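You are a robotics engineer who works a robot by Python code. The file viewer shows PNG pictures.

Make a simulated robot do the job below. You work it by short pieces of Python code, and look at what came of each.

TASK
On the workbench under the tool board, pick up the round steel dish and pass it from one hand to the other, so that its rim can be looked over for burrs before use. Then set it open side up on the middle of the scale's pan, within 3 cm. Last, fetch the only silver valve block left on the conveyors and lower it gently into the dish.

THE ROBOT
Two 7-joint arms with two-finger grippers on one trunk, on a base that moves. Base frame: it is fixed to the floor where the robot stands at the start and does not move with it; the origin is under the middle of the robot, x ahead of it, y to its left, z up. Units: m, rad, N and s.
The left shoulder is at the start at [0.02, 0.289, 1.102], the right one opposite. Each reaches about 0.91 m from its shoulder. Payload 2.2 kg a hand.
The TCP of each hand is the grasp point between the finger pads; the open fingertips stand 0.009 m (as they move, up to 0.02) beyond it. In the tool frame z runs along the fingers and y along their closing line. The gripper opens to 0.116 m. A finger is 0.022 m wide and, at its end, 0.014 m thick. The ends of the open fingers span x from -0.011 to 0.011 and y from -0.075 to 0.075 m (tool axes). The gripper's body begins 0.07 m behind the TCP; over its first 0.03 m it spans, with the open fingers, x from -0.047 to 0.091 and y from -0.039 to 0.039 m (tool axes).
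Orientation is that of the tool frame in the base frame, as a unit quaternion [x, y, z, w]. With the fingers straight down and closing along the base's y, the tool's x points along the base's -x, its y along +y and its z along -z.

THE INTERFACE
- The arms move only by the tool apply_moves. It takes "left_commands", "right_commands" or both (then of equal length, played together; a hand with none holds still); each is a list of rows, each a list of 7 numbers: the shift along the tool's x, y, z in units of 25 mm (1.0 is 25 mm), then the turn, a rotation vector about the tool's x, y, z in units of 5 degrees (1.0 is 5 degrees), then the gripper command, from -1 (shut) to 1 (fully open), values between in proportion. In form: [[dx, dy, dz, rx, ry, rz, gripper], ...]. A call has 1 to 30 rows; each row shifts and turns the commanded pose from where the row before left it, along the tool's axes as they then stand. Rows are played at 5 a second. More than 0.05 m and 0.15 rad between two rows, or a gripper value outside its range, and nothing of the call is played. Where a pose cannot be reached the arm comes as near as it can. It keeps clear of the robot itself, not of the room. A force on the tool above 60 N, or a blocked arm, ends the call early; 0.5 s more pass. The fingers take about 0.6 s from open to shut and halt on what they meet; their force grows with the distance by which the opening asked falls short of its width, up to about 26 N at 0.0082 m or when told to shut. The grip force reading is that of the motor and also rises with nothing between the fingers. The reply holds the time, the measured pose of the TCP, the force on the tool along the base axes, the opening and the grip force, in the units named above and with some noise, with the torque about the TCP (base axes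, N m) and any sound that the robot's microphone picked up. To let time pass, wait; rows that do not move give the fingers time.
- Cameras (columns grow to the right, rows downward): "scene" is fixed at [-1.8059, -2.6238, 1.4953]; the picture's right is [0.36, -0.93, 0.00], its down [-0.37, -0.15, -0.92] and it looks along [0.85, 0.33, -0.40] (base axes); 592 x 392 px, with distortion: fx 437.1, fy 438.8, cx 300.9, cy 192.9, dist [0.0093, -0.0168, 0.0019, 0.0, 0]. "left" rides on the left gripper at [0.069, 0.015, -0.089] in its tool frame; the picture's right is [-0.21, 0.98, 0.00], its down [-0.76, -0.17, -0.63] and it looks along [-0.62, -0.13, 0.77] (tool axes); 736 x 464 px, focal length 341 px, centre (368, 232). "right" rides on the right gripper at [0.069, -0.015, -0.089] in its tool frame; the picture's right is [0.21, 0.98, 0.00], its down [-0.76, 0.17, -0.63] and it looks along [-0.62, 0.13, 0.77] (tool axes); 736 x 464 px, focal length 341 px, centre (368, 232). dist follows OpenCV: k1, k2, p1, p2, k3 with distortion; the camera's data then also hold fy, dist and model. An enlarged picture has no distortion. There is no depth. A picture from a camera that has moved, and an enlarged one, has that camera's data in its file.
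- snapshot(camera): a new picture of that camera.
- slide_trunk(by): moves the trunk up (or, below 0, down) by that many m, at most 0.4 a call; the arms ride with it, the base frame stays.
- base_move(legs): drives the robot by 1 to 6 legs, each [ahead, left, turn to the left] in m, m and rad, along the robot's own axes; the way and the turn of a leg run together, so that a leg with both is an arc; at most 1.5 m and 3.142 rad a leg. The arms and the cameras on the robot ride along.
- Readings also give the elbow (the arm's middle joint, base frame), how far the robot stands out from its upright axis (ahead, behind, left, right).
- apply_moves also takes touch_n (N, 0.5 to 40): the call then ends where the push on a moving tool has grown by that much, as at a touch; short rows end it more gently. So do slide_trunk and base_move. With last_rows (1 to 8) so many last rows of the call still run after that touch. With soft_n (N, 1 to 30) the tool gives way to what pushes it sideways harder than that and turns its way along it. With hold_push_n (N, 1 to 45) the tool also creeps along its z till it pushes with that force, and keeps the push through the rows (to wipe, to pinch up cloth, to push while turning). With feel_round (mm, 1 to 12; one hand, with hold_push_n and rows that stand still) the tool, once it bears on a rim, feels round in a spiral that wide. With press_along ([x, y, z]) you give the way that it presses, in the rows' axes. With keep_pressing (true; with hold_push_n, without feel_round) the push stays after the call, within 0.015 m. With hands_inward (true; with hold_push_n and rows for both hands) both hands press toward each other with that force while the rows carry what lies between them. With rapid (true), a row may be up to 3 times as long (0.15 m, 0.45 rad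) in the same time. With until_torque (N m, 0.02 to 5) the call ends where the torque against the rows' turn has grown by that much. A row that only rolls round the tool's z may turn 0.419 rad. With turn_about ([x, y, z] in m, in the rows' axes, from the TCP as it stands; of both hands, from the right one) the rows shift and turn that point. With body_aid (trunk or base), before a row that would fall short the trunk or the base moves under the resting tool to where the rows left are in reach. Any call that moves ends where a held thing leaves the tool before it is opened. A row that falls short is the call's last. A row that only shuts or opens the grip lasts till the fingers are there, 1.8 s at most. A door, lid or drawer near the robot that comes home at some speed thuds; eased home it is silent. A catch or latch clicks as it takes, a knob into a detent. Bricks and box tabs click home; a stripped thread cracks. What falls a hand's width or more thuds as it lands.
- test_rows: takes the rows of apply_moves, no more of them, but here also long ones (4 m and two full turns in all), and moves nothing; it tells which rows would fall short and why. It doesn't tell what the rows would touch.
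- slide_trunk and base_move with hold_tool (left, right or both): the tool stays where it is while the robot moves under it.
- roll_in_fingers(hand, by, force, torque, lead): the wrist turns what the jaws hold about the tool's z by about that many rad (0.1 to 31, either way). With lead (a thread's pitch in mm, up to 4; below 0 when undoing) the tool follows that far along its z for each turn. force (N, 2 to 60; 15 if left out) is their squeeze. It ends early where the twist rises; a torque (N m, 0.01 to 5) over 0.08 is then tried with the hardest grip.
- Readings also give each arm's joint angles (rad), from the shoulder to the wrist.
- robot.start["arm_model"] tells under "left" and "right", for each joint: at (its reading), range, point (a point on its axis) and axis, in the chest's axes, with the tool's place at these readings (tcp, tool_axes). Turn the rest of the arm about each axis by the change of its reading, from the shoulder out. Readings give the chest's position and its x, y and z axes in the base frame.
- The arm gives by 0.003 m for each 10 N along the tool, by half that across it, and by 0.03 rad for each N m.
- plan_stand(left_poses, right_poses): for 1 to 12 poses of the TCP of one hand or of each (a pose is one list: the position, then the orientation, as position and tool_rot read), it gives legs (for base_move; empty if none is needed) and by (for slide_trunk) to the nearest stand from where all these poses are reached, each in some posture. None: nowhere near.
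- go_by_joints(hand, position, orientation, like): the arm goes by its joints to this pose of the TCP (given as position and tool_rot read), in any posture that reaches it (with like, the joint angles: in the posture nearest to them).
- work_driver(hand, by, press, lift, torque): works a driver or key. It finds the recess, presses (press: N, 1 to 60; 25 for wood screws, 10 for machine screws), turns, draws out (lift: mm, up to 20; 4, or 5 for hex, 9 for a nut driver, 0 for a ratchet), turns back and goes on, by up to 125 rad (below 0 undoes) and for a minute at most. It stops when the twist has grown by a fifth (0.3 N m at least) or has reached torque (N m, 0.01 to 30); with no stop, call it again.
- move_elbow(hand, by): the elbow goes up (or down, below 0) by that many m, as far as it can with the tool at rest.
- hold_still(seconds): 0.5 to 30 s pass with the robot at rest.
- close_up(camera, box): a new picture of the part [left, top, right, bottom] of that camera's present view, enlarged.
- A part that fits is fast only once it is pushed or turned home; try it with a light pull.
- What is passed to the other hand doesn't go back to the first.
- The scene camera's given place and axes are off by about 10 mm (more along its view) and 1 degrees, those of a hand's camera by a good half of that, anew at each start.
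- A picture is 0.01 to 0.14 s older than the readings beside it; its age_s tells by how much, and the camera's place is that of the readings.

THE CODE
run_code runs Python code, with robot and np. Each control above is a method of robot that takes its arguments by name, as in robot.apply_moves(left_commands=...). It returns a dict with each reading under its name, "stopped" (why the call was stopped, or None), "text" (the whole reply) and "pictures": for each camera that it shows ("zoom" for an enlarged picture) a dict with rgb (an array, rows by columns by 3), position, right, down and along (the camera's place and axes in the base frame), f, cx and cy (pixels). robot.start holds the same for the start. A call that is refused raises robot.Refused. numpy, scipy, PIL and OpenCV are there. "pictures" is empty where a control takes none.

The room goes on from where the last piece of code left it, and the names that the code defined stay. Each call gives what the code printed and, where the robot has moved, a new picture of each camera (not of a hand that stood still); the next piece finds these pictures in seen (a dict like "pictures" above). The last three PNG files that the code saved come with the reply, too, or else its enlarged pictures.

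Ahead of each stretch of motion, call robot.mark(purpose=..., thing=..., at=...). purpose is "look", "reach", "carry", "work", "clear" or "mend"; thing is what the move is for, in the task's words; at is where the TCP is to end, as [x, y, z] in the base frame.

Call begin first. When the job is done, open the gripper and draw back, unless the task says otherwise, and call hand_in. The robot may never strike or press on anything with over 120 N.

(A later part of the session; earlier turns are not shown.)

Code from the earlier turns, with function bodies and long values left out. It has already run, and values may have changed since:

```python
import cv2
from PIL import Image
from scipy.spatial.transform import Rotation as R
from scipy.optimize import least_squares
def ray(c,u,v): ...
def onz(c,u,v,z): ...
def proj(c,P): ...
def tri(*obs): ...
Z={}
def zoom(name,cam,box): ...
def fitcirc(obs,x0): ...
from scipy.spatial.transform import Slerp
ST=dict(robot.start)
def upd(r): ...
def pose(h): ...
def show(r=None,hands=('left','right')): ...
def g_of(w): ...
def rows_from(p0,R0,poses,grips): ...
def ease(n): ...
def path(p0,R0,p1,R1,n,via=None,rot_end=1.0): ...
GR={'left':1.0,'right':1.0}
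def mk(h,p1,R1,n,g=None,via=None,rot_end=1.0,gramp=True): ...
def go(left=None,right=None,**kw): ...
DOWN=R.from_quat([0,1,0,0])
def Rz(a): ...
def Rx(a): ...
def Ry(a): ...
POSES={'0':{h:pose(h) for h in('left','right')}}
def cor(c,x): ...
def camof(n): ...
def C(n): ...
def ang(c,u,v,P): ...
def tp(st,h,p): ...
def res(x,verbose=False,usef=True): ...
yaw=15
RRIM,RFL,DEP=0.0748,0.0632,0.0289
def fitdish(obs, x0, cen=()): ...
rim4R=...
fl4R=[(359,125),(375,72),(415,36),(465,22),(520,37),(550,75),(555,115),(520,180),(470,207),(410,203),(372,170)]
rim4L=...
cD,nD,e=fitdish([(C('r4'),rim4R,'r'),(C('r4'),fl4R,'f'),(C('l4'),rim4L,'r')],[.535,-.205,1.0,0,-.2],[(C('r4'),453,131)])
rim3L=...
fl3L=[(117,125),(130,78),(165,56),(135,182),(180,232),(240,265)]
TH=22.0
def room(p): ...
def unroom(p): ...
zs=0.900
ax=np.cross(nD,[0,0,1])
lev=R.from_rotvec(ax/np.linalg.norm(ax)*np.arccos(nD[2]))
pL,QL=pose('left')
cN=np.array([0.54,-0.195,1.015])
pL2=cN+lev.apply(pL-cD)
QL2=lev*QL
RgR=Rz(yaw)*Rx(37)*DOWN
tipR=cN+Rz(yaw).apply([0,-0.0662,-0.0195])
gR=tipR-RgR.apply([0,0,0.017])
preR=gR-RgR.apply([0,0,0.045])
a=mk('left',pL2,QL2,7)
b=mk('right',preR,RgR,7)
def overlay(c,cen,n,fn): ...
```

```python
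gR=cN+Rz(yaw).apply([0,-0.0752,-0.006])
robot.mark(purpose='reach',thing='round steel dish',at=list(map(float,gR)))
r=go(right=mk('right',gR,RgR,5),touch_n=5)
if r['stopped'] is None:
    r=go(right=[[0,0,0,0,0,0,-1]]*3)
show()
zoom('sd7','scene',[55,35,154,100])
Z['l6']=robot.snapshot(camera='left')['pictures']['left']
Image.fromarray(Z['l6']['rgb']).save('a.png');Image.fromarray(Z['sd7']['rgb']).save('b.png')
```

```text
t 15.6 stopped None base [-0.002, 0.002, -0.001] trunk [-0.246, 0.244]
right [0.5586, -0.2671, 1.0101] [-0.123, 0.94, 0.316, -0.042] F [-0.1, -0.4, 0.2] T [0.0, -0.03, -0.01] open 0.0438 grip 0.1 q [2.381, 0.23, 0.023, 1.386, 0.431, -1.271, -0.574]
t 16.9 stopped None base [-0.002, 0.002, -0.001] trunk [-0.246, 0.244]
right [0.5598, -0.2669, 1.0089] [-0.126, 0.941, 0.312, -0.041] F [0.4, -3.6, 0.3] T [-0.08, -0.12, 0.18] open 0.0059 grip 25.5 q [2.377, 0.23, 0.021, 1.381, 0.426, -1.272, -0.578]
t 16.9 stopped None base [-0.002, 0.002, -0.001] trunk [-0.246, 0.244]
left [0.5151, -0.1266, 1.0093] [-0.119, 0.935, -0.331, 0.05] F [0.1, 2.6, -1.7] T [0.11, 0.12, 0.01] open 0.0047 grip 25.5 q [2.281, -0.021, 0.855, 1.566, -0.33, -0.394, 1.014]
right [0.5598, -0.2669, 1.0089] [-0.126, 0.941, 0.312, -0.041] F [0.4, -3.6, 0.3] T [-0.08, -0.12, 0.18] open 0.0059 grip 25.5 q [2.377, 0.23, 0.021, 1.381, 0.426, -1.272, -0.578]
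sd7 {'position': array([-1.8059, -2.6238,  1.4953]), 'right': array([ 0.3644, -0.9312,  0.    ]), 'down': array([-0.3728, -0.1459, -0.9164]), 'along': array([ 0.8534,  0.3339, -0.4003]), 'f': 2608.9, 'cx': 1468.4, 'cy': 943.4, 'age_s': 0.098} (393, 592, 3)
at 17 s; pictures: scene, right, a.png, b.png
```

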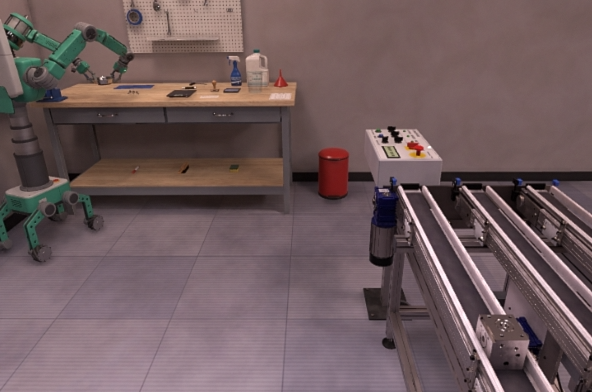

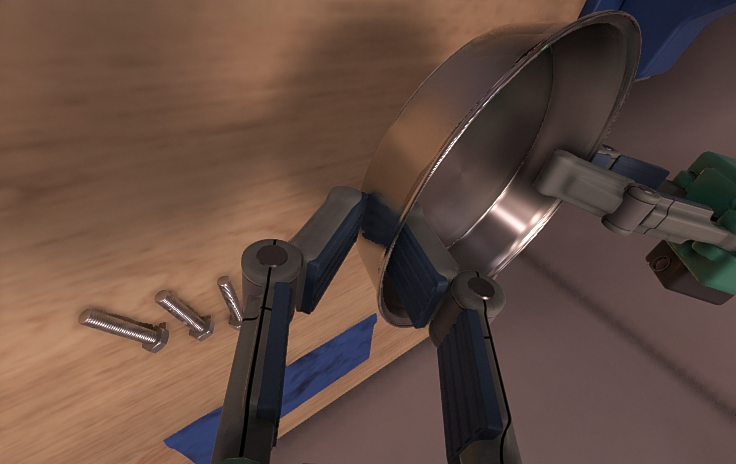

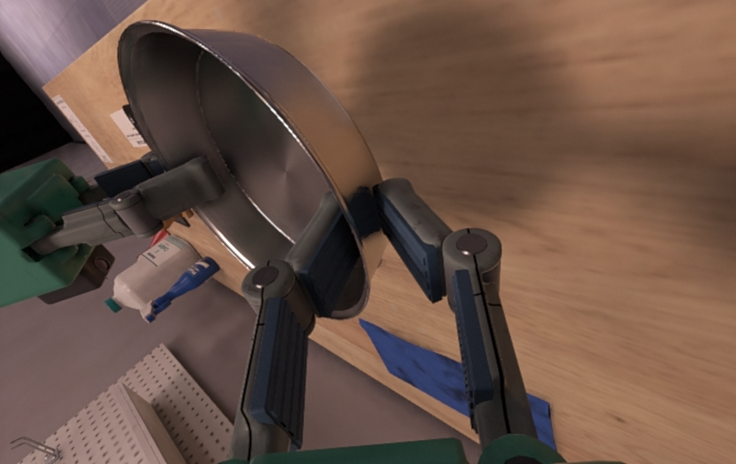

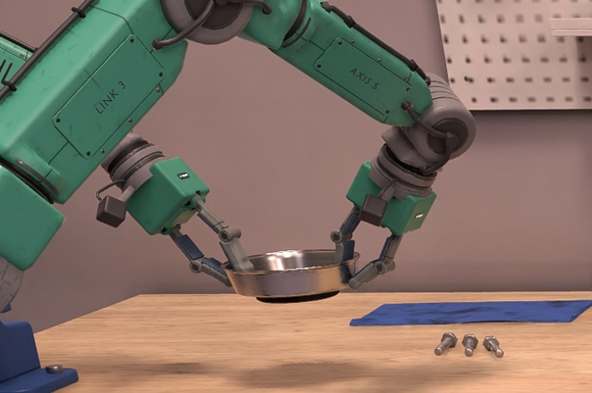

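```python
pL,QL=pose('left')
homeL=np.array([0.43,0.06,1.15])
robot.mark(purpose='clear',thing='round steel dish',at=list(map(float,homeL)))
g=g_of(0.04)
GR['left']=g
a=[[0,0,0,0,0,0,g]]*3
p1=pL+Rz(yaw).apply([0,0.026,0.045])
ps=[(pL+(p1-pL)*s,QL) for s in(0.2,0.55,1.0)]
sl=Slerp([0,1],R.concatenate([QL,DOWN]))
for s in (0.14,0.3,0.47,0.64,0.8,0.93,1.0): ps.append((p1+(homeL-p1)*s,sl(s)))
a+=rows_from(pL,QL,ps,[g]*len(ps))
r=go(left=a)
show()
zoom('sd8','scene',[55,35,154,100])
Z['r7']=robot.snapshot(camera='right')['pictures']['right']
Z['l7']=robot.snapshot(camera='left')['pictures']['left']
uv=proj(C('l7'),cN)[0]
zoom('l7z','left',[max(0,uv[0]-160),max(0,uv[1]-100),max(0,uv[0]-160)+320,max(0,uv[1]-100)+202])
overlay(C('l7z'),cN,[0,0,1.],'a.png');overlay(C('r7'),cN,[0,0,1.],'b.png');Image.fromarray(Z['sd8']['rgb']).save('c.png')
```

```text
t 20.6 stopped None base [-0.002, 0.002, -0.001] trunk [-0.246, 0.244]
left [0.4306, 0.0601, 1.1495] [-0.004, 1.0, -0.002, -0.002] F [-0.7, -0.1, -0.4] T [-0.03, 0.0, 0.0] open 0.0386 grip 0.2 q [2.679, 0.119, 0.836, 1.607, -0.428, -1.309, 0.878]
t 20.6 stopped None base [-0.002, 0.002, -0.001] trunk [-0.246, 0.244]
left [0.4306, 0.0601, 1.1495] [-0.004, 1.0, -0.002, -0.002] F [-0.7, -0.1, -0.4] T [-0.03, 0.0, 0.0] open 0.0386 grip 0.2 q [2.679, 0.119, 0.836, 1.607, -0.428, -1.309, 0.878]
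right [0.5599, -0.2669, 1.008] [-0.124, 0.941, 0.312, -0.041] F [0.2, 0.1, -0.3] T [-0.22, -0.1, 0.01] open 0.0054 grip 25.7 q [2.377, 0.227, 0.021, 1.381, 0.429, -1.269, -0.572]
sd8 {'position': array([-1.8059, -2.6238,  1.4953]), 'right': array([ 0.3644, -0.9312,  0.    ]), 'down': array([-0.3728, -0.1459, -0.9164]), 'along': array([ 0.8534,  0.3339, -0.4003]), 'f': 2608.9, 'cx': 1468.4, 'cy': 943.4, 'age_s': 0.082} (393, 592, 3)
l7z {'position': array([0.3611, 0.0757, 1.2387]), 'right': array([ 0.2066,  0.9785, -0.0035]), 'down': array([ 0.7602, -0.1583,  0.63  ]), 'along': array([ 0.6159, -0.1329, -0.7765]), 'f': 782.9, 'cx': 845.3, 'cy': 139.9, 'age_s': 0.027} (464, 736, 3)
at 21 s; pictures: scene, left, a.png, b.png, c.png
```

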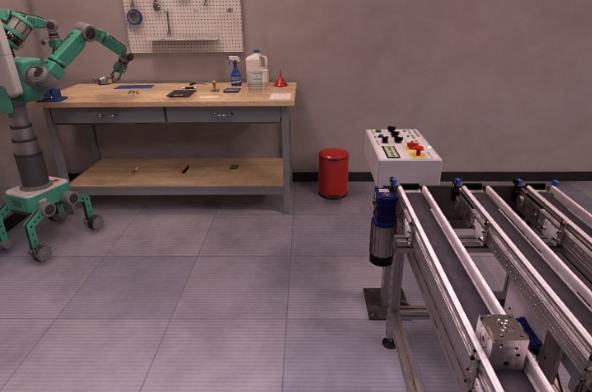

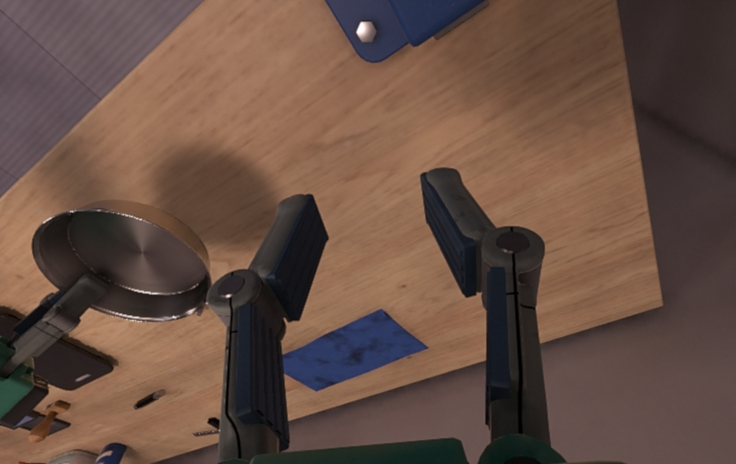

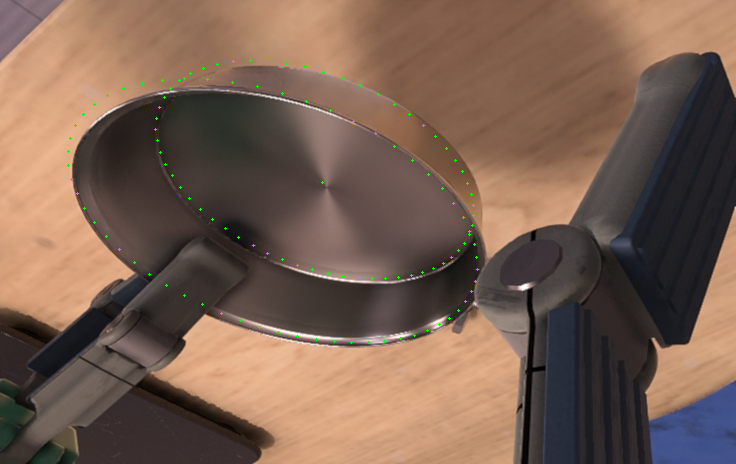

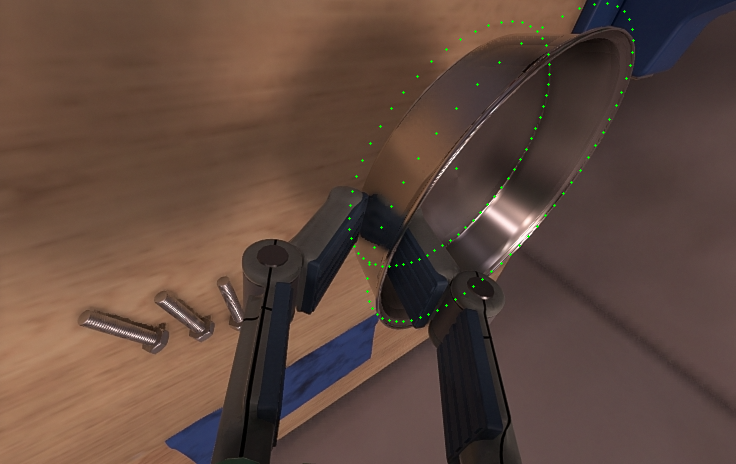

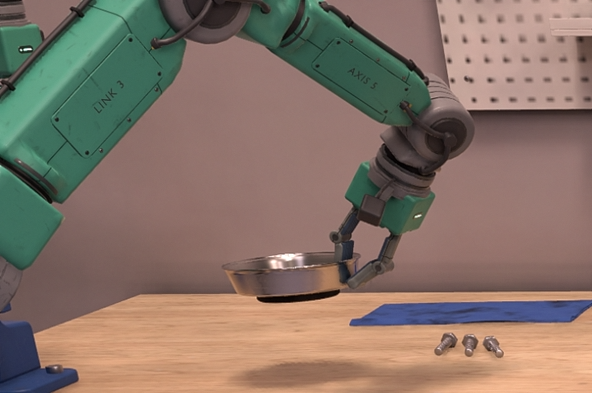

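```python
rim7L=[(72,170),(85,130),(130,99),(205,88),(290,100),(370,128),(430,170),(470,220),(485,265),(460,320),(410,341),(350,347),(280,338),(215,316),(140,272),(92,222)]
fl7L=[(160,135),(168,98),(175,185),(215,232),(270,264),(330,280),(390,283),(440,270),(470,240)]
rim7R=[(377,305),(385,262),(410,205),(450,142),(500,85),(550,46),(600,27),(628,33),(635,62),(622,110),(590,165),(550,216),(510,258),(400,328)]
cD,nD,e=fitdish([(C('l7z'),rim7L,'r'),(C('l7z'),fl7L,'f'),(C('r7'),rim7R,'r')],[.54,-.195,1.015,0,0],[(C('l7z'),329,186)])
print(cD,nD,e)
pR,QR=pose('right')
cD_t=QR.inv().apply(cD-pR);nD_t=QR.inv().apply(nD);print(cD_t,nD_t)
def leg(frm,to):
    x,y,h=frm;X,Y,H=to;th=H-h
    d=R.from_rotvec([0,0,-h]).apply([X-x,Y-y,0])[:2]
    if abs(th)<1e-6: V=np.eye(2)
    else: V=np.array([[np.sin(th),-(1-np.cos(th))],[1-np.cos(th),np.sin(th)]])/th
    a=np.linalg.solve(V,d);return [float(a[0]),float(a[1]),float(th)]
tgt=unroom([0.510,-0.888,0])
bp=unroom([-0.035,-0.693,0])
lg=leg(ST['robot x, y, heading'],[bp[0],bp[1],np.radians(TH)]);print(tgt,bp,lg)
end=tgt+Rz(TH).apply(pR-cD)+[0,0,0.94]
robot.mark(purpose='carry',thing='round steel dish',at=list(map(float,end)))
r=upd(robot.base_move(legs=[lg]));show()
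```

```text
[ 0.543  -0.1917  1.0175] [0.0053 0.0129 0.9999] 4.5522126743127815
[-0.0031  0.0674  0.0384] [-0.0086  0.6062 -0.7952]
[ 0.8055 -0.6323  0.    ] [ 0.2272 -0.6556  0.    ] [0.10041890650858365, -0.6935156531142248, 0.3849724354387525]
t 24.6 stopped None base [0.2327, -0.6547, 0.388] trunk [-0.246, 0.244]
left [0.6049, -0.4326, 1.1501] [-0.195, 0.981, -0.001, -0.002] F [-0.2, 0.4, -0.6] T [-0.02, -0.01, 0.0] open 0.0386 grip 0.1 q [2.679, 0.124, 0.834, 1.613, -0.429, -1.309, 0.871]
right [0.8486, -0.6869, 1.009] [-0.304, 0.9, 0.297, -0.1] F [-0.3, 0.7, 0.5] T [-0.17, -0.14, 0.01] open 0.0054 grip 25.6 q [2.379, 0.222, 0.023, 1.384, 0.431, -1.265, -0.569]
at 25 s; pictures: scene, right, left
```

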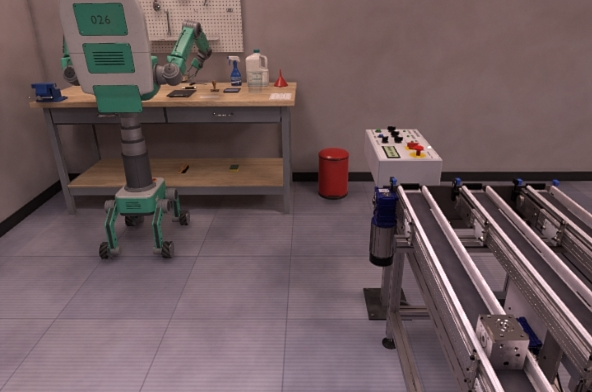

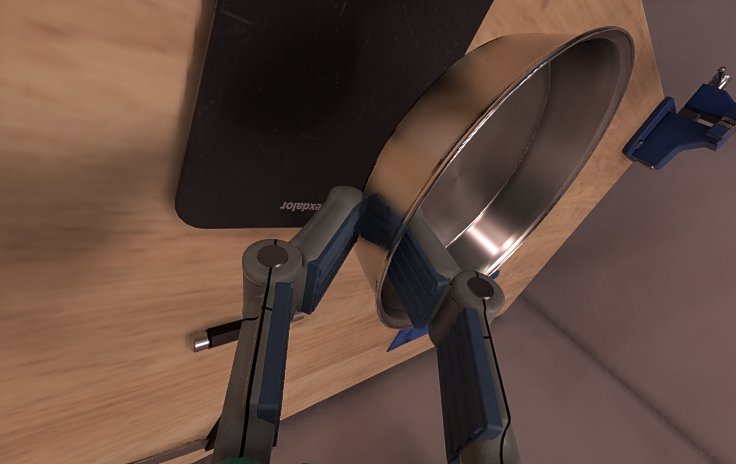

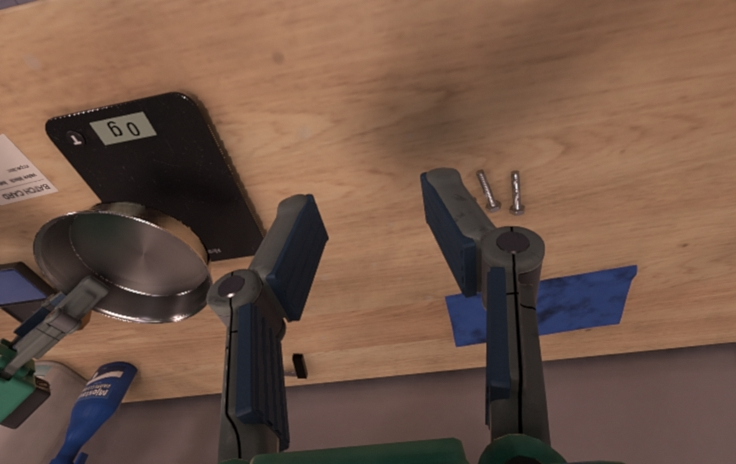

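```python
Z['l8']=seen['left'];Z['r8']=seen['right']
print('disp',tri((C('l8'),157,135),(C('ls'),180,194),(C('rs'),257,142)))
for n,pts in [('l8',[(62,116),(170,93),(195,103),(255,225),(48,135),(100,203),(215,261),(250,255),(157,135),(75,139)]),('r8',[(212,0),(177,200),(200,228),(295,227),(490,5),(467,48)])]:
    for p in pts: print(n,p,room(onz(C(n),*p,0.900)))
pR,QR=pose('right');print('dish',room(pR+QR.apply(cD_t)),QR.apply(nD_t))
zoom('ss8','scene',[140,55,239,120])
```

```text
disp (array([ 0.7169, -0.6347,  0.902 ]), [0.0015, 0.0007, 0.0008])
l8 (62, 116) [ 0.3916 -0.9394  0.9   ]
l8 (170, 93) [ 0.3933 -0.8208  0.9   ]
l8 (195, 103) [ 0.4069 -0.8022  0.9   ]
l8 (255, 225) [ 0.5608 -0.8064  0.9   ]
l8 (48, 135) [ 0.4059 -0.9687  0.9   ]
l8 (100, 203) [ 0.4918 -0.9745  0.9   ]
l8 (215, 261) [ 0.6085 -0.8859  0.9   ]
l8 (250, 255) [ 0.6077 -0.834   0.9   ]
l8 (157, 135) [ 0.4289 -0.8578  0.9   ]
l8 (75, 139) [ 0.4154 -0.9445  0.9   ]
r8 (212, 0) [ 0.4905 -0.9741  0.9   ]
r8 (177, 200) [ 0.5893 -0.9719  0.9   ]
r8 (200, 228) [ 0.6089 -0.9562  0.9   ]
r8 (295, 227) [ 0.61   -0.8882  0.9   ]
r8 (490, 5) [ 0.4217 -0.8017  0.9   ]
r8 (467, 48) [ 0.4504 -0.802   0.9   ]
dish [ 0.5121 -0.8797  1.0183] [-0.0021  0.0161  0.9999]
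ss8 {'position': array([-1.8059, -2.6238,  1.4953]), 'right': array([ 0.3644, -0.9312,  0.    ]), 'down': array([-0.3728, -0.1459, -0.9164]), 'along': array([ 0.8534,  0.3339, -0.4003]), 'f': 2613.2, 'cx': 961.8, 'cy': 824.5, 'age_s': 0.063} (393, 592, 3)
at 25 s; pictures: 070_zoom.png
```

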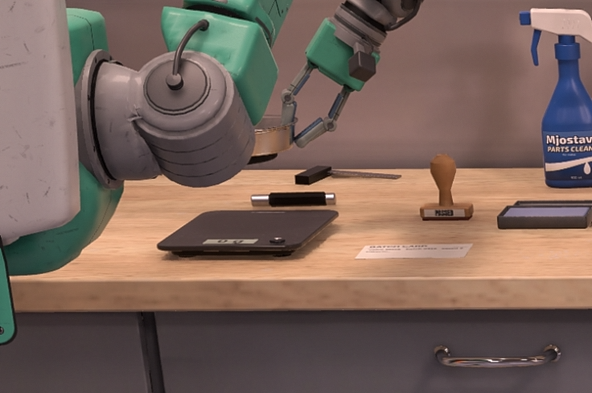

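```python
tgt=unroom([0.509,-0.888,0.941])
pR,QR=pose('right')
pe=tgt-QR.apply(cD_t)
robot.mark(purpose='carry',thing='round steel dish',at=list(map(float,pe)))
r=go(right=mk('right',pe+[0,0,0.009],QR,6))
p0,Q0=pose('right')
ps=[(np.array([pe[0],pe[1],p0[2]-0.002*(i+1)]),Q0) for i in range(7)]
r=go(right=rows_from(p0,Q0,ps,[-1]*7),touch_n=2.5)
print(r['text'])
pR,QR=pose('right');print('dish',room(pR+QR.apply(cD_t)))
zoom('ss9','scene',[140,55,239,120])
zoom('l9','left',[0,70,330,278])
```

```text
t 26.8 stopped None base [0.2328, -0.655, 0.388] trunk [-0.246, 0.244]
right [0.8486, -0.6973, 0.9407] [-0.304, 0.901, 0.294, -0.1] F [-0.3, 0.0, -0.1] T [-0.18, -0.12, -0.03] open 0.0054 grip 25.9 q [2.279, 0.255, 0.033, 1.417, 0.419, -1.154, -0.644]
t 28.9 stopped stopped in row 7 (right hand): the force on the tool changed by as much as was asked; the commanded pose now lies on the row's line, as far along as the tool got base [0.2327, -0.6551, 0.388] trunk [-0.246, 0.244]
right [0.8498, -0.6949, 0.9303] [-0.305, 0.899, 0.297, -0.099] F [0.4, -2.5, -0.4] T [-0.1, -0.14, 0.0] open 0.0054 grip 26.0 q [2.257, 0.262, 0.04, 1.412, 0.419, -1.14, -0.654]
t: 28.9
left_position: [0.6057, -0.4363, 1.15]
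left_tool_rot: [-0.195, 0.981, 0.0, -0.002]
left_contact_force: [-0.4, 0.7, -0.4]
left_wrist_torque: [0.01, -0.01, -0.01]
left_opening: 0.0386
left_grip_force: 0.1
left_joint angles: [2.676, 0.117, 0.838, 1.606, -0.428, -1.312, 0.873]
left_elbow: [0.3005, -0.2932, 1.4201]
right_position: [0.8498, -0.6949, 0.9303]
right_tool_rot: [-0.305, 0.899, 0.297, -0.099]
right_contact_force: [0.4, -2.5, -0.4]
right_wrist_torque: [-0.1, -0.14, 0.0]
right_opening: 0.0054
right_grip_force: 26.0
right_joint angles: [2.257, 0.262, 0.04, 1.412, 0.419, -1.14, -0.654]
right_elbow: [0.6656, -0.8892, 1.302]
right joints allow a turn about the tool's z of: [4.014, -2.967]
trunk travel left (down, up): [-0.246, 0.244]
robot x, y, heading: [0.2327, -0.6551, 0.388]
stands out: [0.645, 0.312, 0.378, 0.454]
chest position: [0.2345, -0.6542, 1.1015]
chest axes: [[0.9252, 0.3794, -0.004], [-0.3794, 0.9252, 0.0018], [0.0044, -0.0002, 1.0]]
stopped in row 7 (right hand): the force on the tool changed by as much as was asked; the commanded pose now lies on the row's line, as far along as the tool got
dish [ 0.5101 -0.8876  0.9396]
ss9 {'position': array([-1.8059, -2.6238,  1.4953]), 'right': array([ 0.3644, -0.9312,  0.    ]), 'down': array([-0.3728, -0.1459, -0.9164]), 'along': array([ 0.8534,  0.3339, -0.4003]), 'f': 2613.2, 'cx': 961.8, 'cy': 824.5, 'age_s': 0.097} (393, 592, 3)
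l9 {'position': array([ 0.5366, -0.4476,  1.239 ]), 'right': array([-0.1728,  0.9849, -0.0032]), 'down': array([0.7638, 0.136 , 0.631 ]), 'along': array([ 0.622 ,  0.1065, -0.7757]), 'f': 760.2, 'cx': 820.8, 'cy': 361.4, 'age_s': 0.042} (464, 736, 3)
at 29 s; pictures: scene, right, left, 073_zoom.png, 074_zoom.png
```

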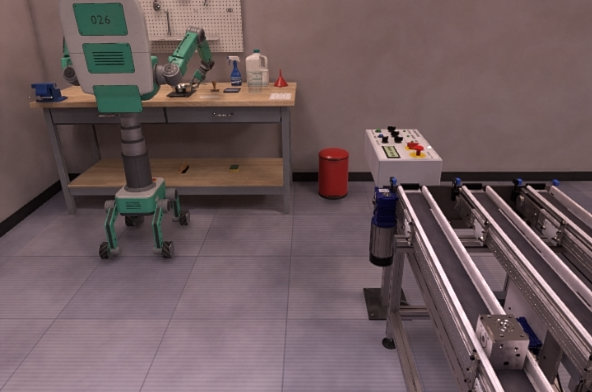

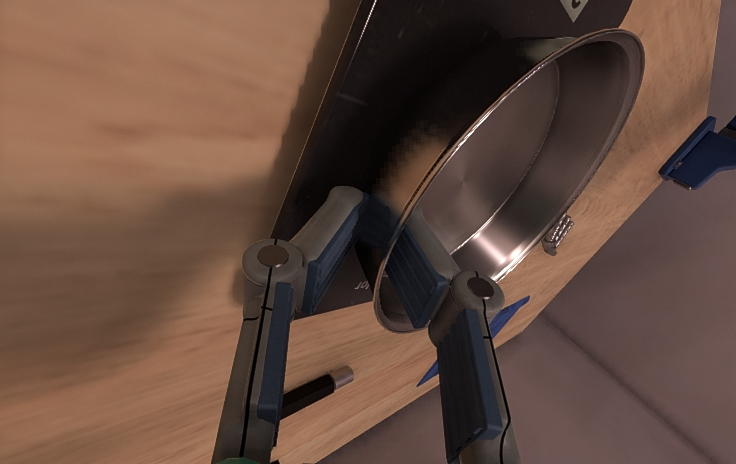

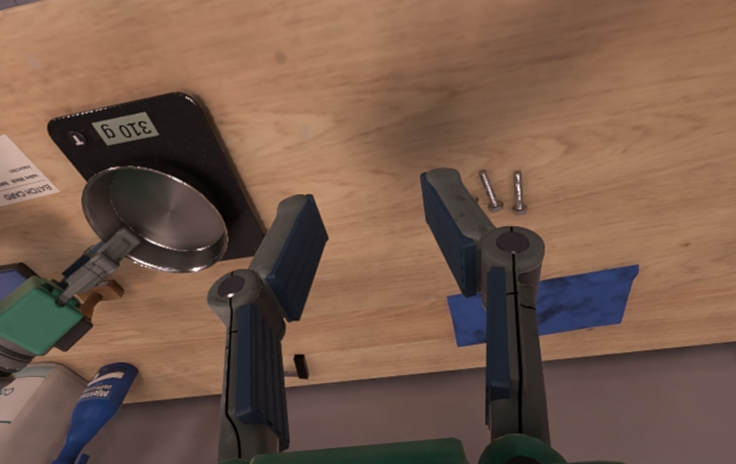

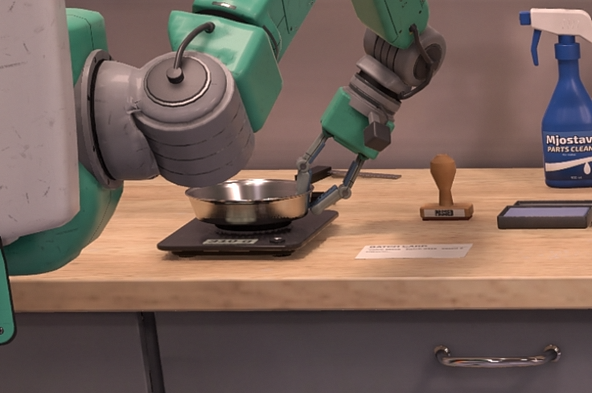

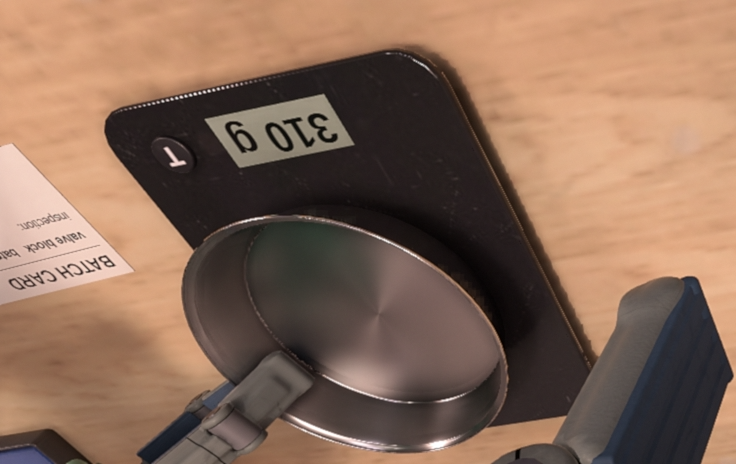

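```python
def basef(p):
    x,y,h=ST['robot x, y, heading'];return R.from_rotvec([0,0,h]).apply(p)+[x,y,0]
def head(): return np.degrees(ST['robot x, y, heading'][2])
pR,QR=pose('right')
homeR=basef([0.47,-0.27,1.08]);QH=Rz(head())*DOWN
robot.mark(purpose='clear',thing='round steel dish',at=list(map(float,homeR)))
tip=pR+QR.apply([0,0,0.016]);axx=Rz(head()+yaw).apply([1,0,0]);out=Rz(head()+yaw).apply([0,-1,0])
ps=[];gs=[]
for a_,up,o_ in[(0,0,0),(2,0,0),(6,0.001,0),(10,0.004,0.001),(14,0.014,0.003),(18,0.03,0.006),(22,0.05,0.008)]:
    Q=R.from_rotvec(-axx*np.radians(a_))*QR
    ps.append((tip+[0,0,up]+out*o_-Q.apply([0,0,0.016]),Q));gs.append(g_of(0.028))
p1,Q1=ps[-1];sl=Slerp([0,1],R.concatenate([Q1,QH]))
for s,w in zip((0.2,0.42,0.64,0.85,1.0),(0.028,0.05,0.08,0.116,0.116)):
    c=p1+[0,0,0.05];ps.append(((1-s)**2*p1+2*s*(1-s)*c+s*s*homeR,sl(s)));gs.append(g_of(w))
r=go(right=rows_from(pR,QR,ps,gs))
zoom('l10','left',[0,70,330,278])
Z['r10']=robot.snapshot(camera='right')['pictures']['right']
uv=proj(C('r10'),tgt)[0];print(uv)
zoom('r10z','right',[uv[0]-165,max(0,uv[1]-120),uv[0]+165,max(0,uv[1]-120)+208])
zoom('b4','scene',[455,305,554,371])
```

```text
t 32.6 stopped None base [0.2328, -0.6551, 0.388] trunk [-0.246, 0.244]
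right [0.7687, -0.7269, 1.0801] [-0.193, 0.981, 0.0, -0.002] F [0.2, 0.2, -0.6] T [0.01, 0.0, 0.02] open 0.1144 grip 0.0 q [2.813, -0.218, -0.145, 1.799, 0.291, -1.056, -0.213]
l10 {'position': array([ 0.5354, -0.4468,  1.2396]), 'right': array([-0.1728,  0.9849, -0.0034]), 'down': array([0.7647, 0.1364, 0.6298]), 'along': array([ 0.6208,  0.1061, -0.7767]), 'f': 760.2, 'cx': 820.8, 'cy': 361.4, 'age_s': 0.026} (464, 736, 3)
[437.9388 205.2343]
r10z {'position': array([ 0.7112, -0.7684,  1.1707]), 'right': array([-0.5664,  0.8241,  0.002 ]), 'down': array([0.6402, 0.4385, 0.6307]), 'along': array([ 0.5189,  0.3586, -0.776 ]), 'f': 760.2, 'cx': 212.1, 'cy': 327.5, 'age_s': 0.033} (464, 736, 3)
b4 {'position': array([-1.8059, -2.6238,  1.4953]), 'right': array([ 0.3644, -0.9312,  0.    ]), 'down': array([-0.3728, -0.1459, -0.9164]), 'along': array([ 0.8534,  0.3339, -0.4003]), 'f': 2615.3, 'cx': -919.5, 'cy': -664.8, 'age_s': 0.048} (393, 592, 3)
at 33 s; pictures: scene, right, 077_zoom.png, 079_zoom.png, 080_zoom.png
```

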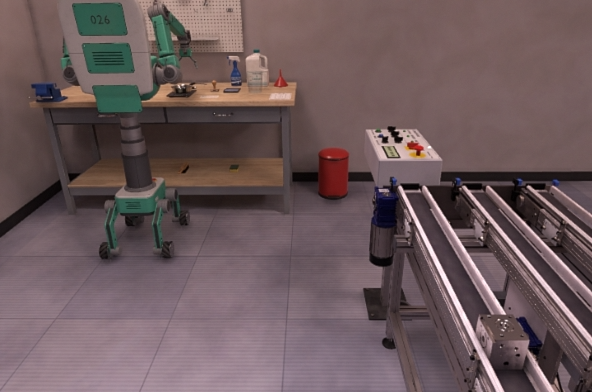

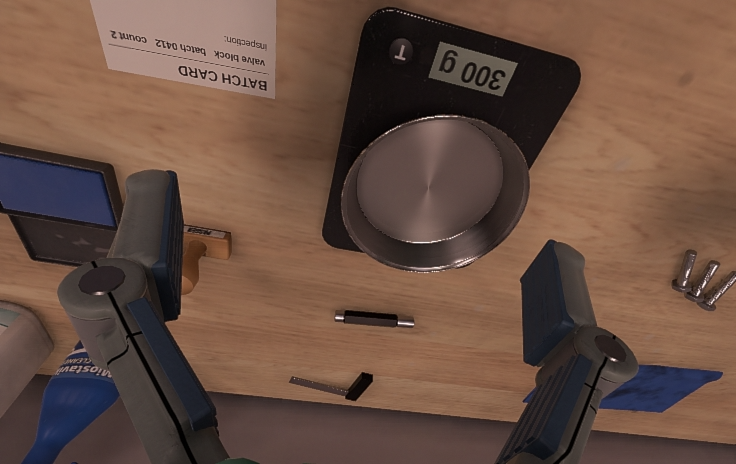

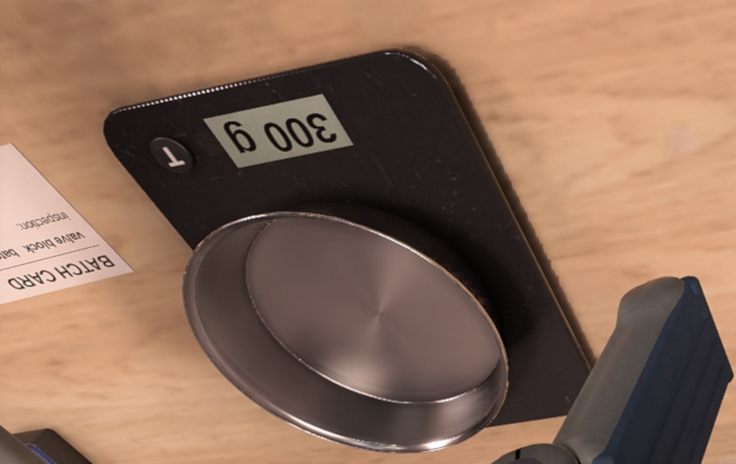

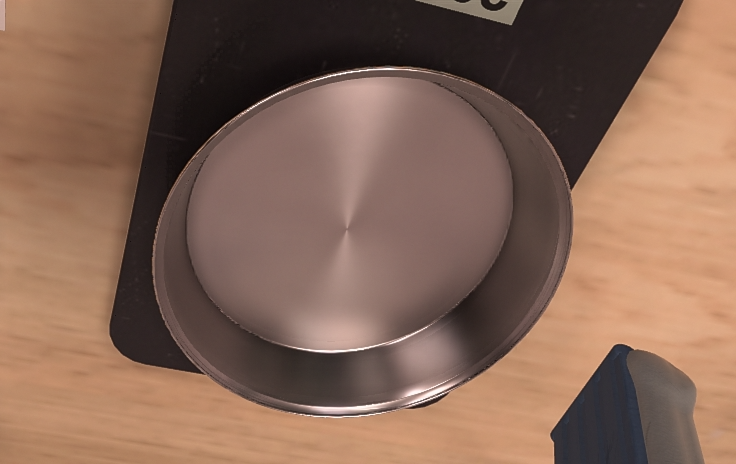

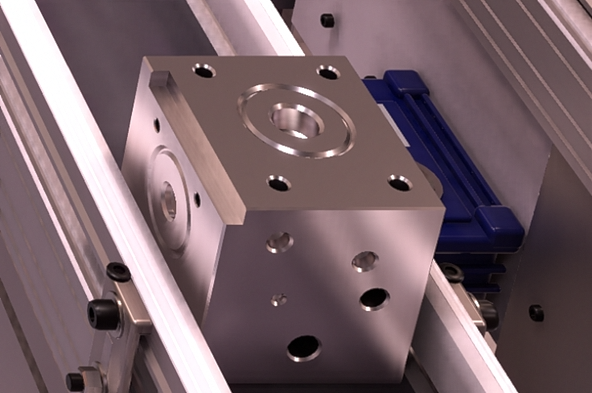

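```python
dfl,e=tri((C('l10'),379,315),(C('r10z'),347,229));print('dish floor',dfl,room(dfl),e)
def rp(u,v,h):
    p=unroom([u,v,0]);return [p[0],p[1],np.radians(h+TH)]
blk=unroom([-1.88,-2.195,0.82])
robot.mark(purpose='reach',thing='silver valve block',at=list(map(float,blk)))
w=[ST['robot x, y, heading'],rp(-0.52,-0.78,-45),rp(-1.0,-0.95,-90)]
legs=[leg(a,b) for a,b in zip(w[:-1],w[1:])];print(legs)
r=upd(robot.base_move(legs=legs));show()
```

```text
dish floor [ 0.8072 -0.6351  0.9135] [ 0.5106 -0.8912  0.9135] [0.0002, 0.0002]
[[-0.4321011662371467, -0.2727582783843519, -0.7894257279586958], [-0.027325452890739295, -0.5218273793936726, -0.7853981633974484]]
t 38.8 stopped None base [-0.572, -1.255, -1.191] trunk [-0.246, 0.244]
left [-0.3583, -1.6334, 1.1503] [0.56, 0.828, 0.001, -0.002] F [-0.1, -0.2, -0.7] T [0.02, 0.03, -0.02] open 0.0386 grip 0.1 q [2.674, 0.113, 0.838, 1.602, -0.428, -1.312, 0.873]
right [-0.6517, -1.7944, 1.0799] [0.562, 0.827, 0.001, 0.0] F [-0.1, -0.6, -0.6] T [-0.01, 0.0, 0.03] open 0.1144 grip 0.0 q [2.813, -0.216, -0.145, 1.801, 0.29, -1.056, -0.215]
at 39 s; pictures: scene, right, left
```

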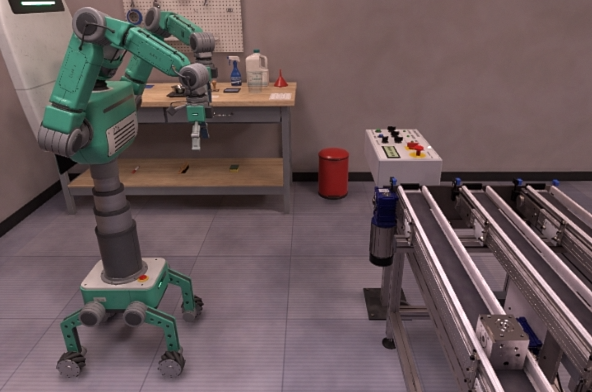

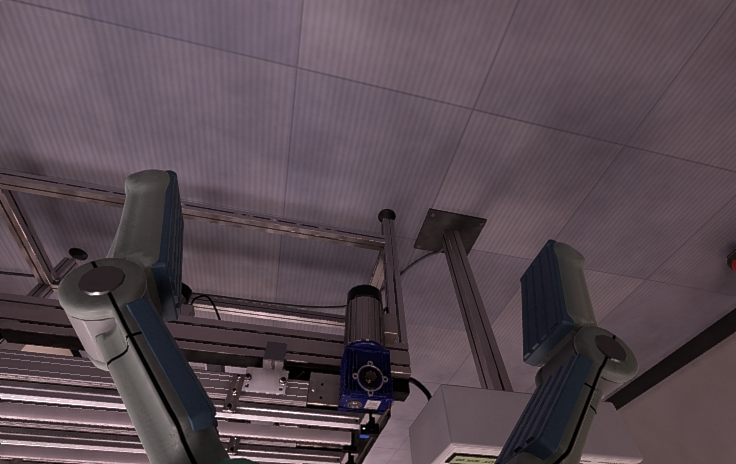

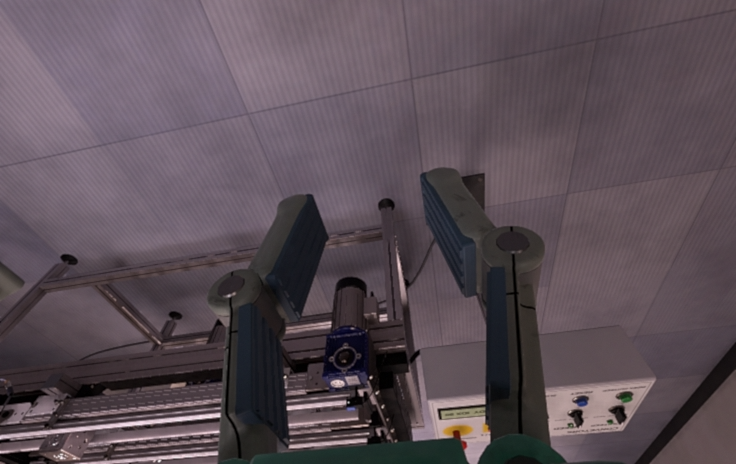

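```python
Z['l11']=seen['left'];Z['r11']=seen['right']
X,e=tri((C('l11'),386,204),(C('r11'),387,215),(C('s0'),388,343));print('foot',room(X),e)
X,e=tri((C('l11'),66,455),(C('b4'),296,121));print('block',room(X),e)
print('foot2',room(onz(C('l11'),68,259,0)),'seen floor',[room(onz(C('r11'),*p,0)) for p in[(0,0),(0,170),(300,0)]],[room(onz(C('l11'),*p,0)) for p in[(0,0),(0,170),(300,0)]])
zoom('l11z','left',[0,340,196,464])
```

```text
foot [-1.0258 -2.1551  0.0066] [0.0005, 0.0039, 0.0043]
block [-1.9483 -2.1591  0.8988] [0.0034, 0.0034]
foot2 [-2.6319 -2.142   0.    ] seen floor [array([-2.2742, -1.6606,  0.    ]), array([-2.5135, -2.26  ,  0.    ]), array([-1.4492, -1.4828,  0.    ])] [array([-2.025 , -1.1799,  0.    ]), array([-2.5257, -1.6561,  0.    ]), array([-1.1456, -1.3722,  0.    ])]
l11z {'position': array([-0.3692, -1.5641,  1.2393]), 'right': array([ 0.9867,  0.1628, -0.0004]), 'down': array([ 0.1268, -0.767 ,  0.629 ]), 'along': array([ 0.1021, -0.6207, -0.7774]), 'f': 1275.4, 'cx': 1377.0, 'cy': -404.1, 'age_s': 0.023} (464, 736, 3)
at 39 s; pictures: 084_zoom.png
```

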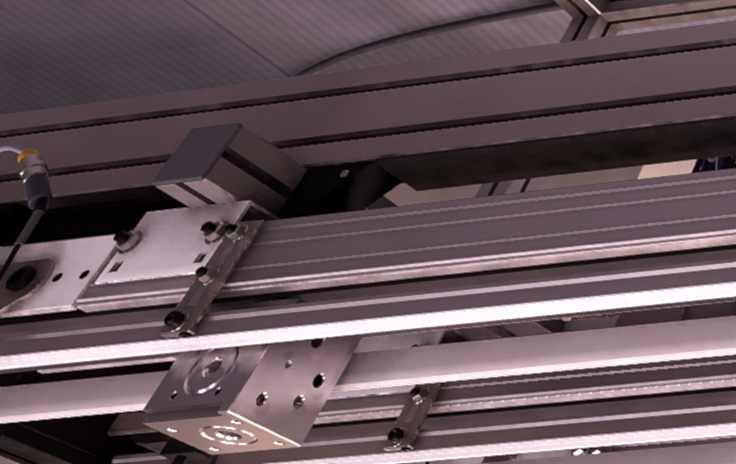

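```python
B,e=tri((C('l11z'),228,436),(C('b4'),296,121));print('block',B,room(B),e)
print([room(onz(C('b4'),*p,B[2]))[:2] for p in[(146,57),(345,56),(445,208),(246,209)]])
Br=room(B)
robot.mark(purpose='reach',thing='silver valve block',at=list(map(float,B-[0,0,0.02])))
lg=leg(ST['robot x, y, heading'],rp(Br[0]+0.27,Br[1]+0.52,-90));print(lg)
r=upd(robot.base_move(legs=[lg]));show()
Z['r12']=robot.snapshot(camera='right')['pictures']['right'];Z['l12']=robot.snapshot(camera='left')['pictures']['left']
def zat(name,cam,ref,P,w):
    uv=proj(C(ref),P)[0];W,H=(592,392) if cam=='scene' else (736,464);h=w*H/W
    x=float(np.clip(uv[0]-w/2,0,W-w));y=float(np.clip(uv[1]-h/2,0,H-h))
    return zoom(name,cam,[x,y,x+w,y+h])
zat('r12z','right','r12',B-[0,0,.03],260);zat('l12z','left','l12',B-[0,0,.03],220)
```

```text
block [-1.006  -2.7302  0.9041] [-1.9555 -2.1545  0.9041] [0.0025, 0.0025]
[array([-1.9255, -2.1142]), array([-1.9256, -2.1823]), array([-1.9993, -2.1816]), array([-1.9992, -2.1186])]
[0.686586263386134, -0.6835691709442899, 0.004176108643855869]
t 44.0 stopped None base [-0.9462, -2.1511, -1.187] trunk [-0.246, 0.244]
left [-0.7304, -2.5257, 1.1494] [0.56, 0.829, 0.0, -0.002] F [-0.9, 0.7, -0.1] T [0.01, 0.01, 0.0] open 0.0386 grip 0.1 q [2.674, 0.115, 0.836, 1.604, -0.428, -1.312, 0.873]
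right [-1.0221, -2.6869, 1.0806] [0.56, 0.828, 0.002, -0.001] F [0.0, 0.4, -0.3] T [0.01, -0.02, -0.04] open 0.1144 grip 0.1 q [2.815, -0.218, -0.143, 1.801, 0.291, -1.056, -0.213]
r12z {'position': array([-1.0621, -2.6285,  1.1704]), 'right': array([0.8282, 0.5605, 0.0031]), 'down': array([ 0.4334, -0.6438,  0.6306]), 'along': array([ 0.3555, -0.521 , -0.7761]), 'f': 964.9, 'cx': 413.6, 'cy': 530.2, 'age_s': 0.022} (464, 736, 3)
l12z {'position': array([-0.7399, -2.456 ,  1.2382]), 'right': array([ 0.9861,  0.1659, -0.0026]), 'down': array([ 0.1303, -0.765 ,  0.6307]), 'along': array([ 0.1027, -0.6223, -0.776 ]), 'f': 1140.2, 'cx': 1198.7, 'cy': 383.0, 'age_s': 0.014} (464, 736, 3)
at 44 s; pictures: scene, right, left, 088_zoom.png, 089_zoom.png
```

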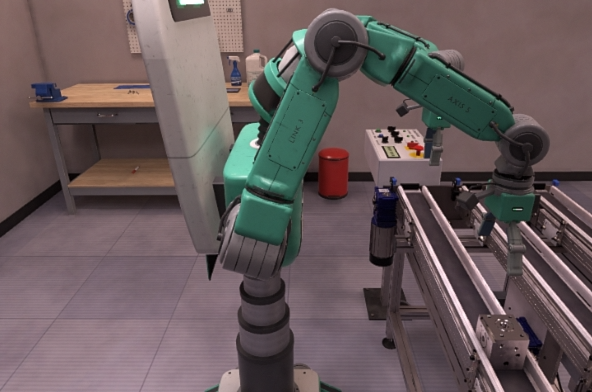

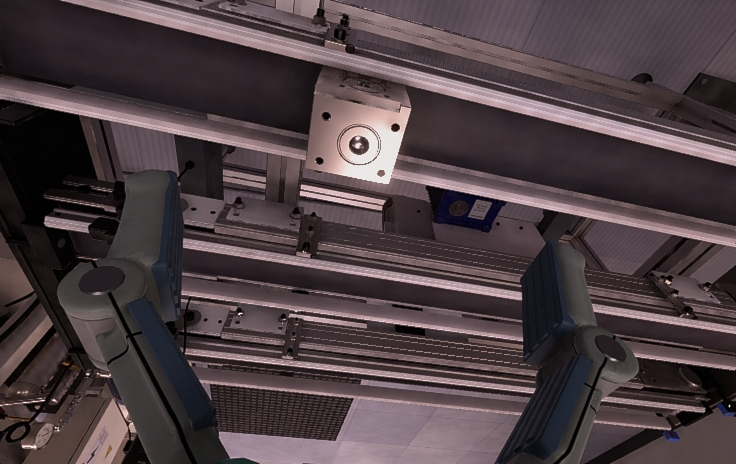

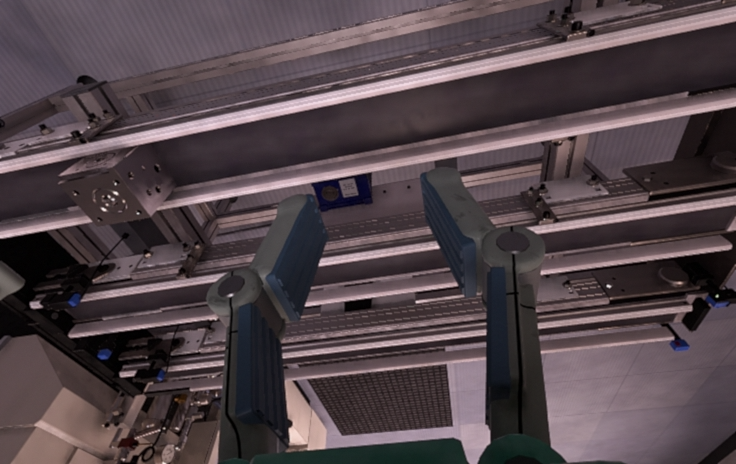

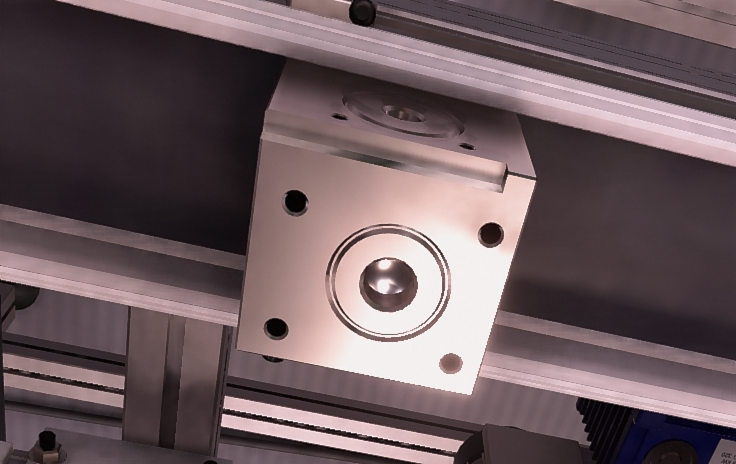

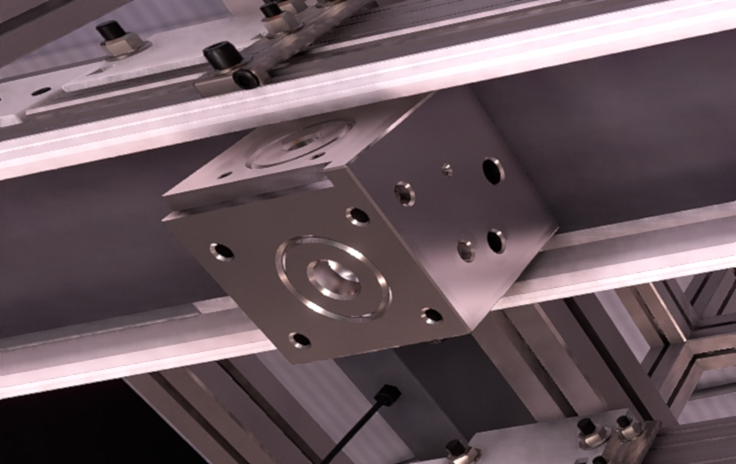

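```python
cs={}
for k,a,b,c in [('c',(388,284),(334,279),(296,121)),('nu+',(536,179),(348,166),(146,57)),('fu+',(471,395),(472,332),(345,56)),('fu-',(236,348),(293,364),(445,208)),('nu-',(261,139),(163,221),(246,209)),('h1',(295,202),(221,252),(279,184)),('h2',(490,234),(357,216),(204,71)),('h3',(450,363),(431,316),(328,73)),('h4',(276,328),(300,340),(400,184))]:
    X,e=tri((C('r12z'),*a),(C('l12z'),*b));cs[k]=X;print(k,room(X),e,room(tri((C('r12z'),*a),(C('b4'),*c))[0]))
# bottom corner under fu+
for z in np.arange(0.81,0.85,0.005): print(round(z,3),room(onz(C('l12z'),558,228,z)),room(onz(C('b4'),402,383,z)))
```

```text
c [-1.9487 -2.1552  0.9067] [0.0002, 0.0002] [-1.9475 -2.1592  0.8951]
nu+ [-1.9156 -2.118   0.9053] [0.0002, 0.0002] [-1.913  -2.1211  0.8938]
fu+ [-1.9161 -2.1862  0.9062] [0.0001, 0.0001] [-1.9137 -2.1909  0.8949]
fu- [-1.9891 -2.185   0.9065] [0.0, 0.0] [-1.9897 -2.1893  0.8959]
nu- [-1.9889 -2.1227  0.9066] [0.0003, 0.0003] [-1.9894 -2.1254  0.8953]
h1 [-1.9779 -2.1369  0.9075] [0.0002, 0.0002] [-1.9781 -2.1406  0.8954]
h2 [-1.9239 -2.1347  0.9067] [0.0003, 0.0003] [-1.9216 -2.1383  0.8948]
h3 [-1.9253 -2.1763  0.907 ] [0.0001, 0.0001] [-1.9231 -2.1808  0.8953]
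h4 [-1.9782 -2.1756  0.9071] [0.0001, 0.0001] [-1.9784 -2.1801  0.8957]
0.81 [-1.9345 -2.1975  0.81  ] [-1.9794 -2.1953  0.81  ]
0.815 [-1.9307 -2.1952  0.815 ] [-1.9843 -2.1921  0.815 ]
0.82 [-1.9268 -2.1929  0.82  ] [-1.9892 -2.1889  0.82  ]
0.825 [-1.923  -2.1906  0.825 ] [-1.994  -2.1857  0.825 ]
0.83 [-1.9192 -2.1883  0.83  ] [-1.9989 -2.1825  0.83  ]
0.835 [-1.9154 -2.186   0.835 ] [-2.0038 -2.1793  0.835 ]
0.84 [-1.9116 -2.1837  0.84  ] [-2.0087 -2.1761  0.84  ]
0.845 [-1.9078 -2.1814  0.845 ] [-2.0136 -2.1729  0.845 ]
at 44 s; pictures: none, as the robot has not moved
```

```python
Bc=unroom([-1.9525,-2.1515,0.9065])
QB=Rz(TH-90-0.7)*DOWN
gB=Bc-[0,0,0.026]
robot.mark(purpose='reach',thing='silver valve block',at=list(map(float,gB)))
r=go(right=mk('right',Bc+[0,0,0.035],QB,8,via=[Bc+[0,0,0.11]]))
Z['r13']=robot.snapshot(camera='right')['pictures']['right'];Z['l13']=robot.snapshot(camera='left')['pictures']['left']
zat('r13z','right','r13',Bc,420);zat('l13z','left','l13',Bc,260);zoom('b5','scene',[420,260,592,374])
for k in('c','nu+','fu+','fu-','nu-'): print(k,proj(C('r13z'),cs[k]),proj(C('l13z'),cs[k]))
```

```text
t 46.2 stopped None base [-0.9463, -2.151, -1.187] trunk [-0.246, 0.244]
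right [-1.0054, -2.7262, 0.9407] [0.565, 0.825, 0.001, 0.0] F [-0.1, -0.3, -0.2] T [0.03, 0.0, -0.01] open 0.1144 grip 0.2 q [2.508, -0.185, -0.115, 1.778, 0.321, -0.759, -0.209]
r13z {'position': array([-1.0453, -2.6681,  1.0311]), 'right': array([0.8322, 0.5544, 0.0013]), 'down': array([ 0.4279, -0.6438,  0.6344]), 'along': array([ 0.3525, -0.5275, -0.773 ]), 'f': 597.2, 'cx': 366.1, 'cy': 319.3, 'age_s': 0.019} (464, 736, 3)
l13z {'position': array([-0.7432, -2.4567,  1.2398]), 'right': array([ 0.9861,  0.1661, -0.003 ]), 'down': array([ 0.131 , -0.7659,  0.6295]), 'along': array([ 0.1023, -0.6211, -0.777 ]), 'f': 964.9, 'cx': 1041.7, 'cy': 326.7, 'age_s': 0.045} (464, 736, 3)
b5 {'position': array([-1.8059, -2.6238,  1.4953]), 'right': array([ 0.3644, -0.9312,  0.    ]), 'down': array([-0.3728, -0.1459, -0.9164]), 'along': array([ 0.8534,  0.3339, -0.4003]), 'f': 1503.8, 'cx': -408.6, 'cy': -227.2, 'age_s': 0.067} (393, 592, 3)
c [[380.569  248.6145]] [[320.8186 237.8984]]
nu+ [[575.1179 123.4088]] [[333.5547 142.4656]]
fu+ [[470.358  360.7943]] [[436.6918 282.6175]]
fu- [[202.5596 317.4022]] [[285.377  309.3521]]
nu- [[215.778   73.5062]] [[177.302  189.0493]]
at 46 s; pictures: scene, right, 094_zoom.png, 095_zoom.png, 096_zoom.png
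```

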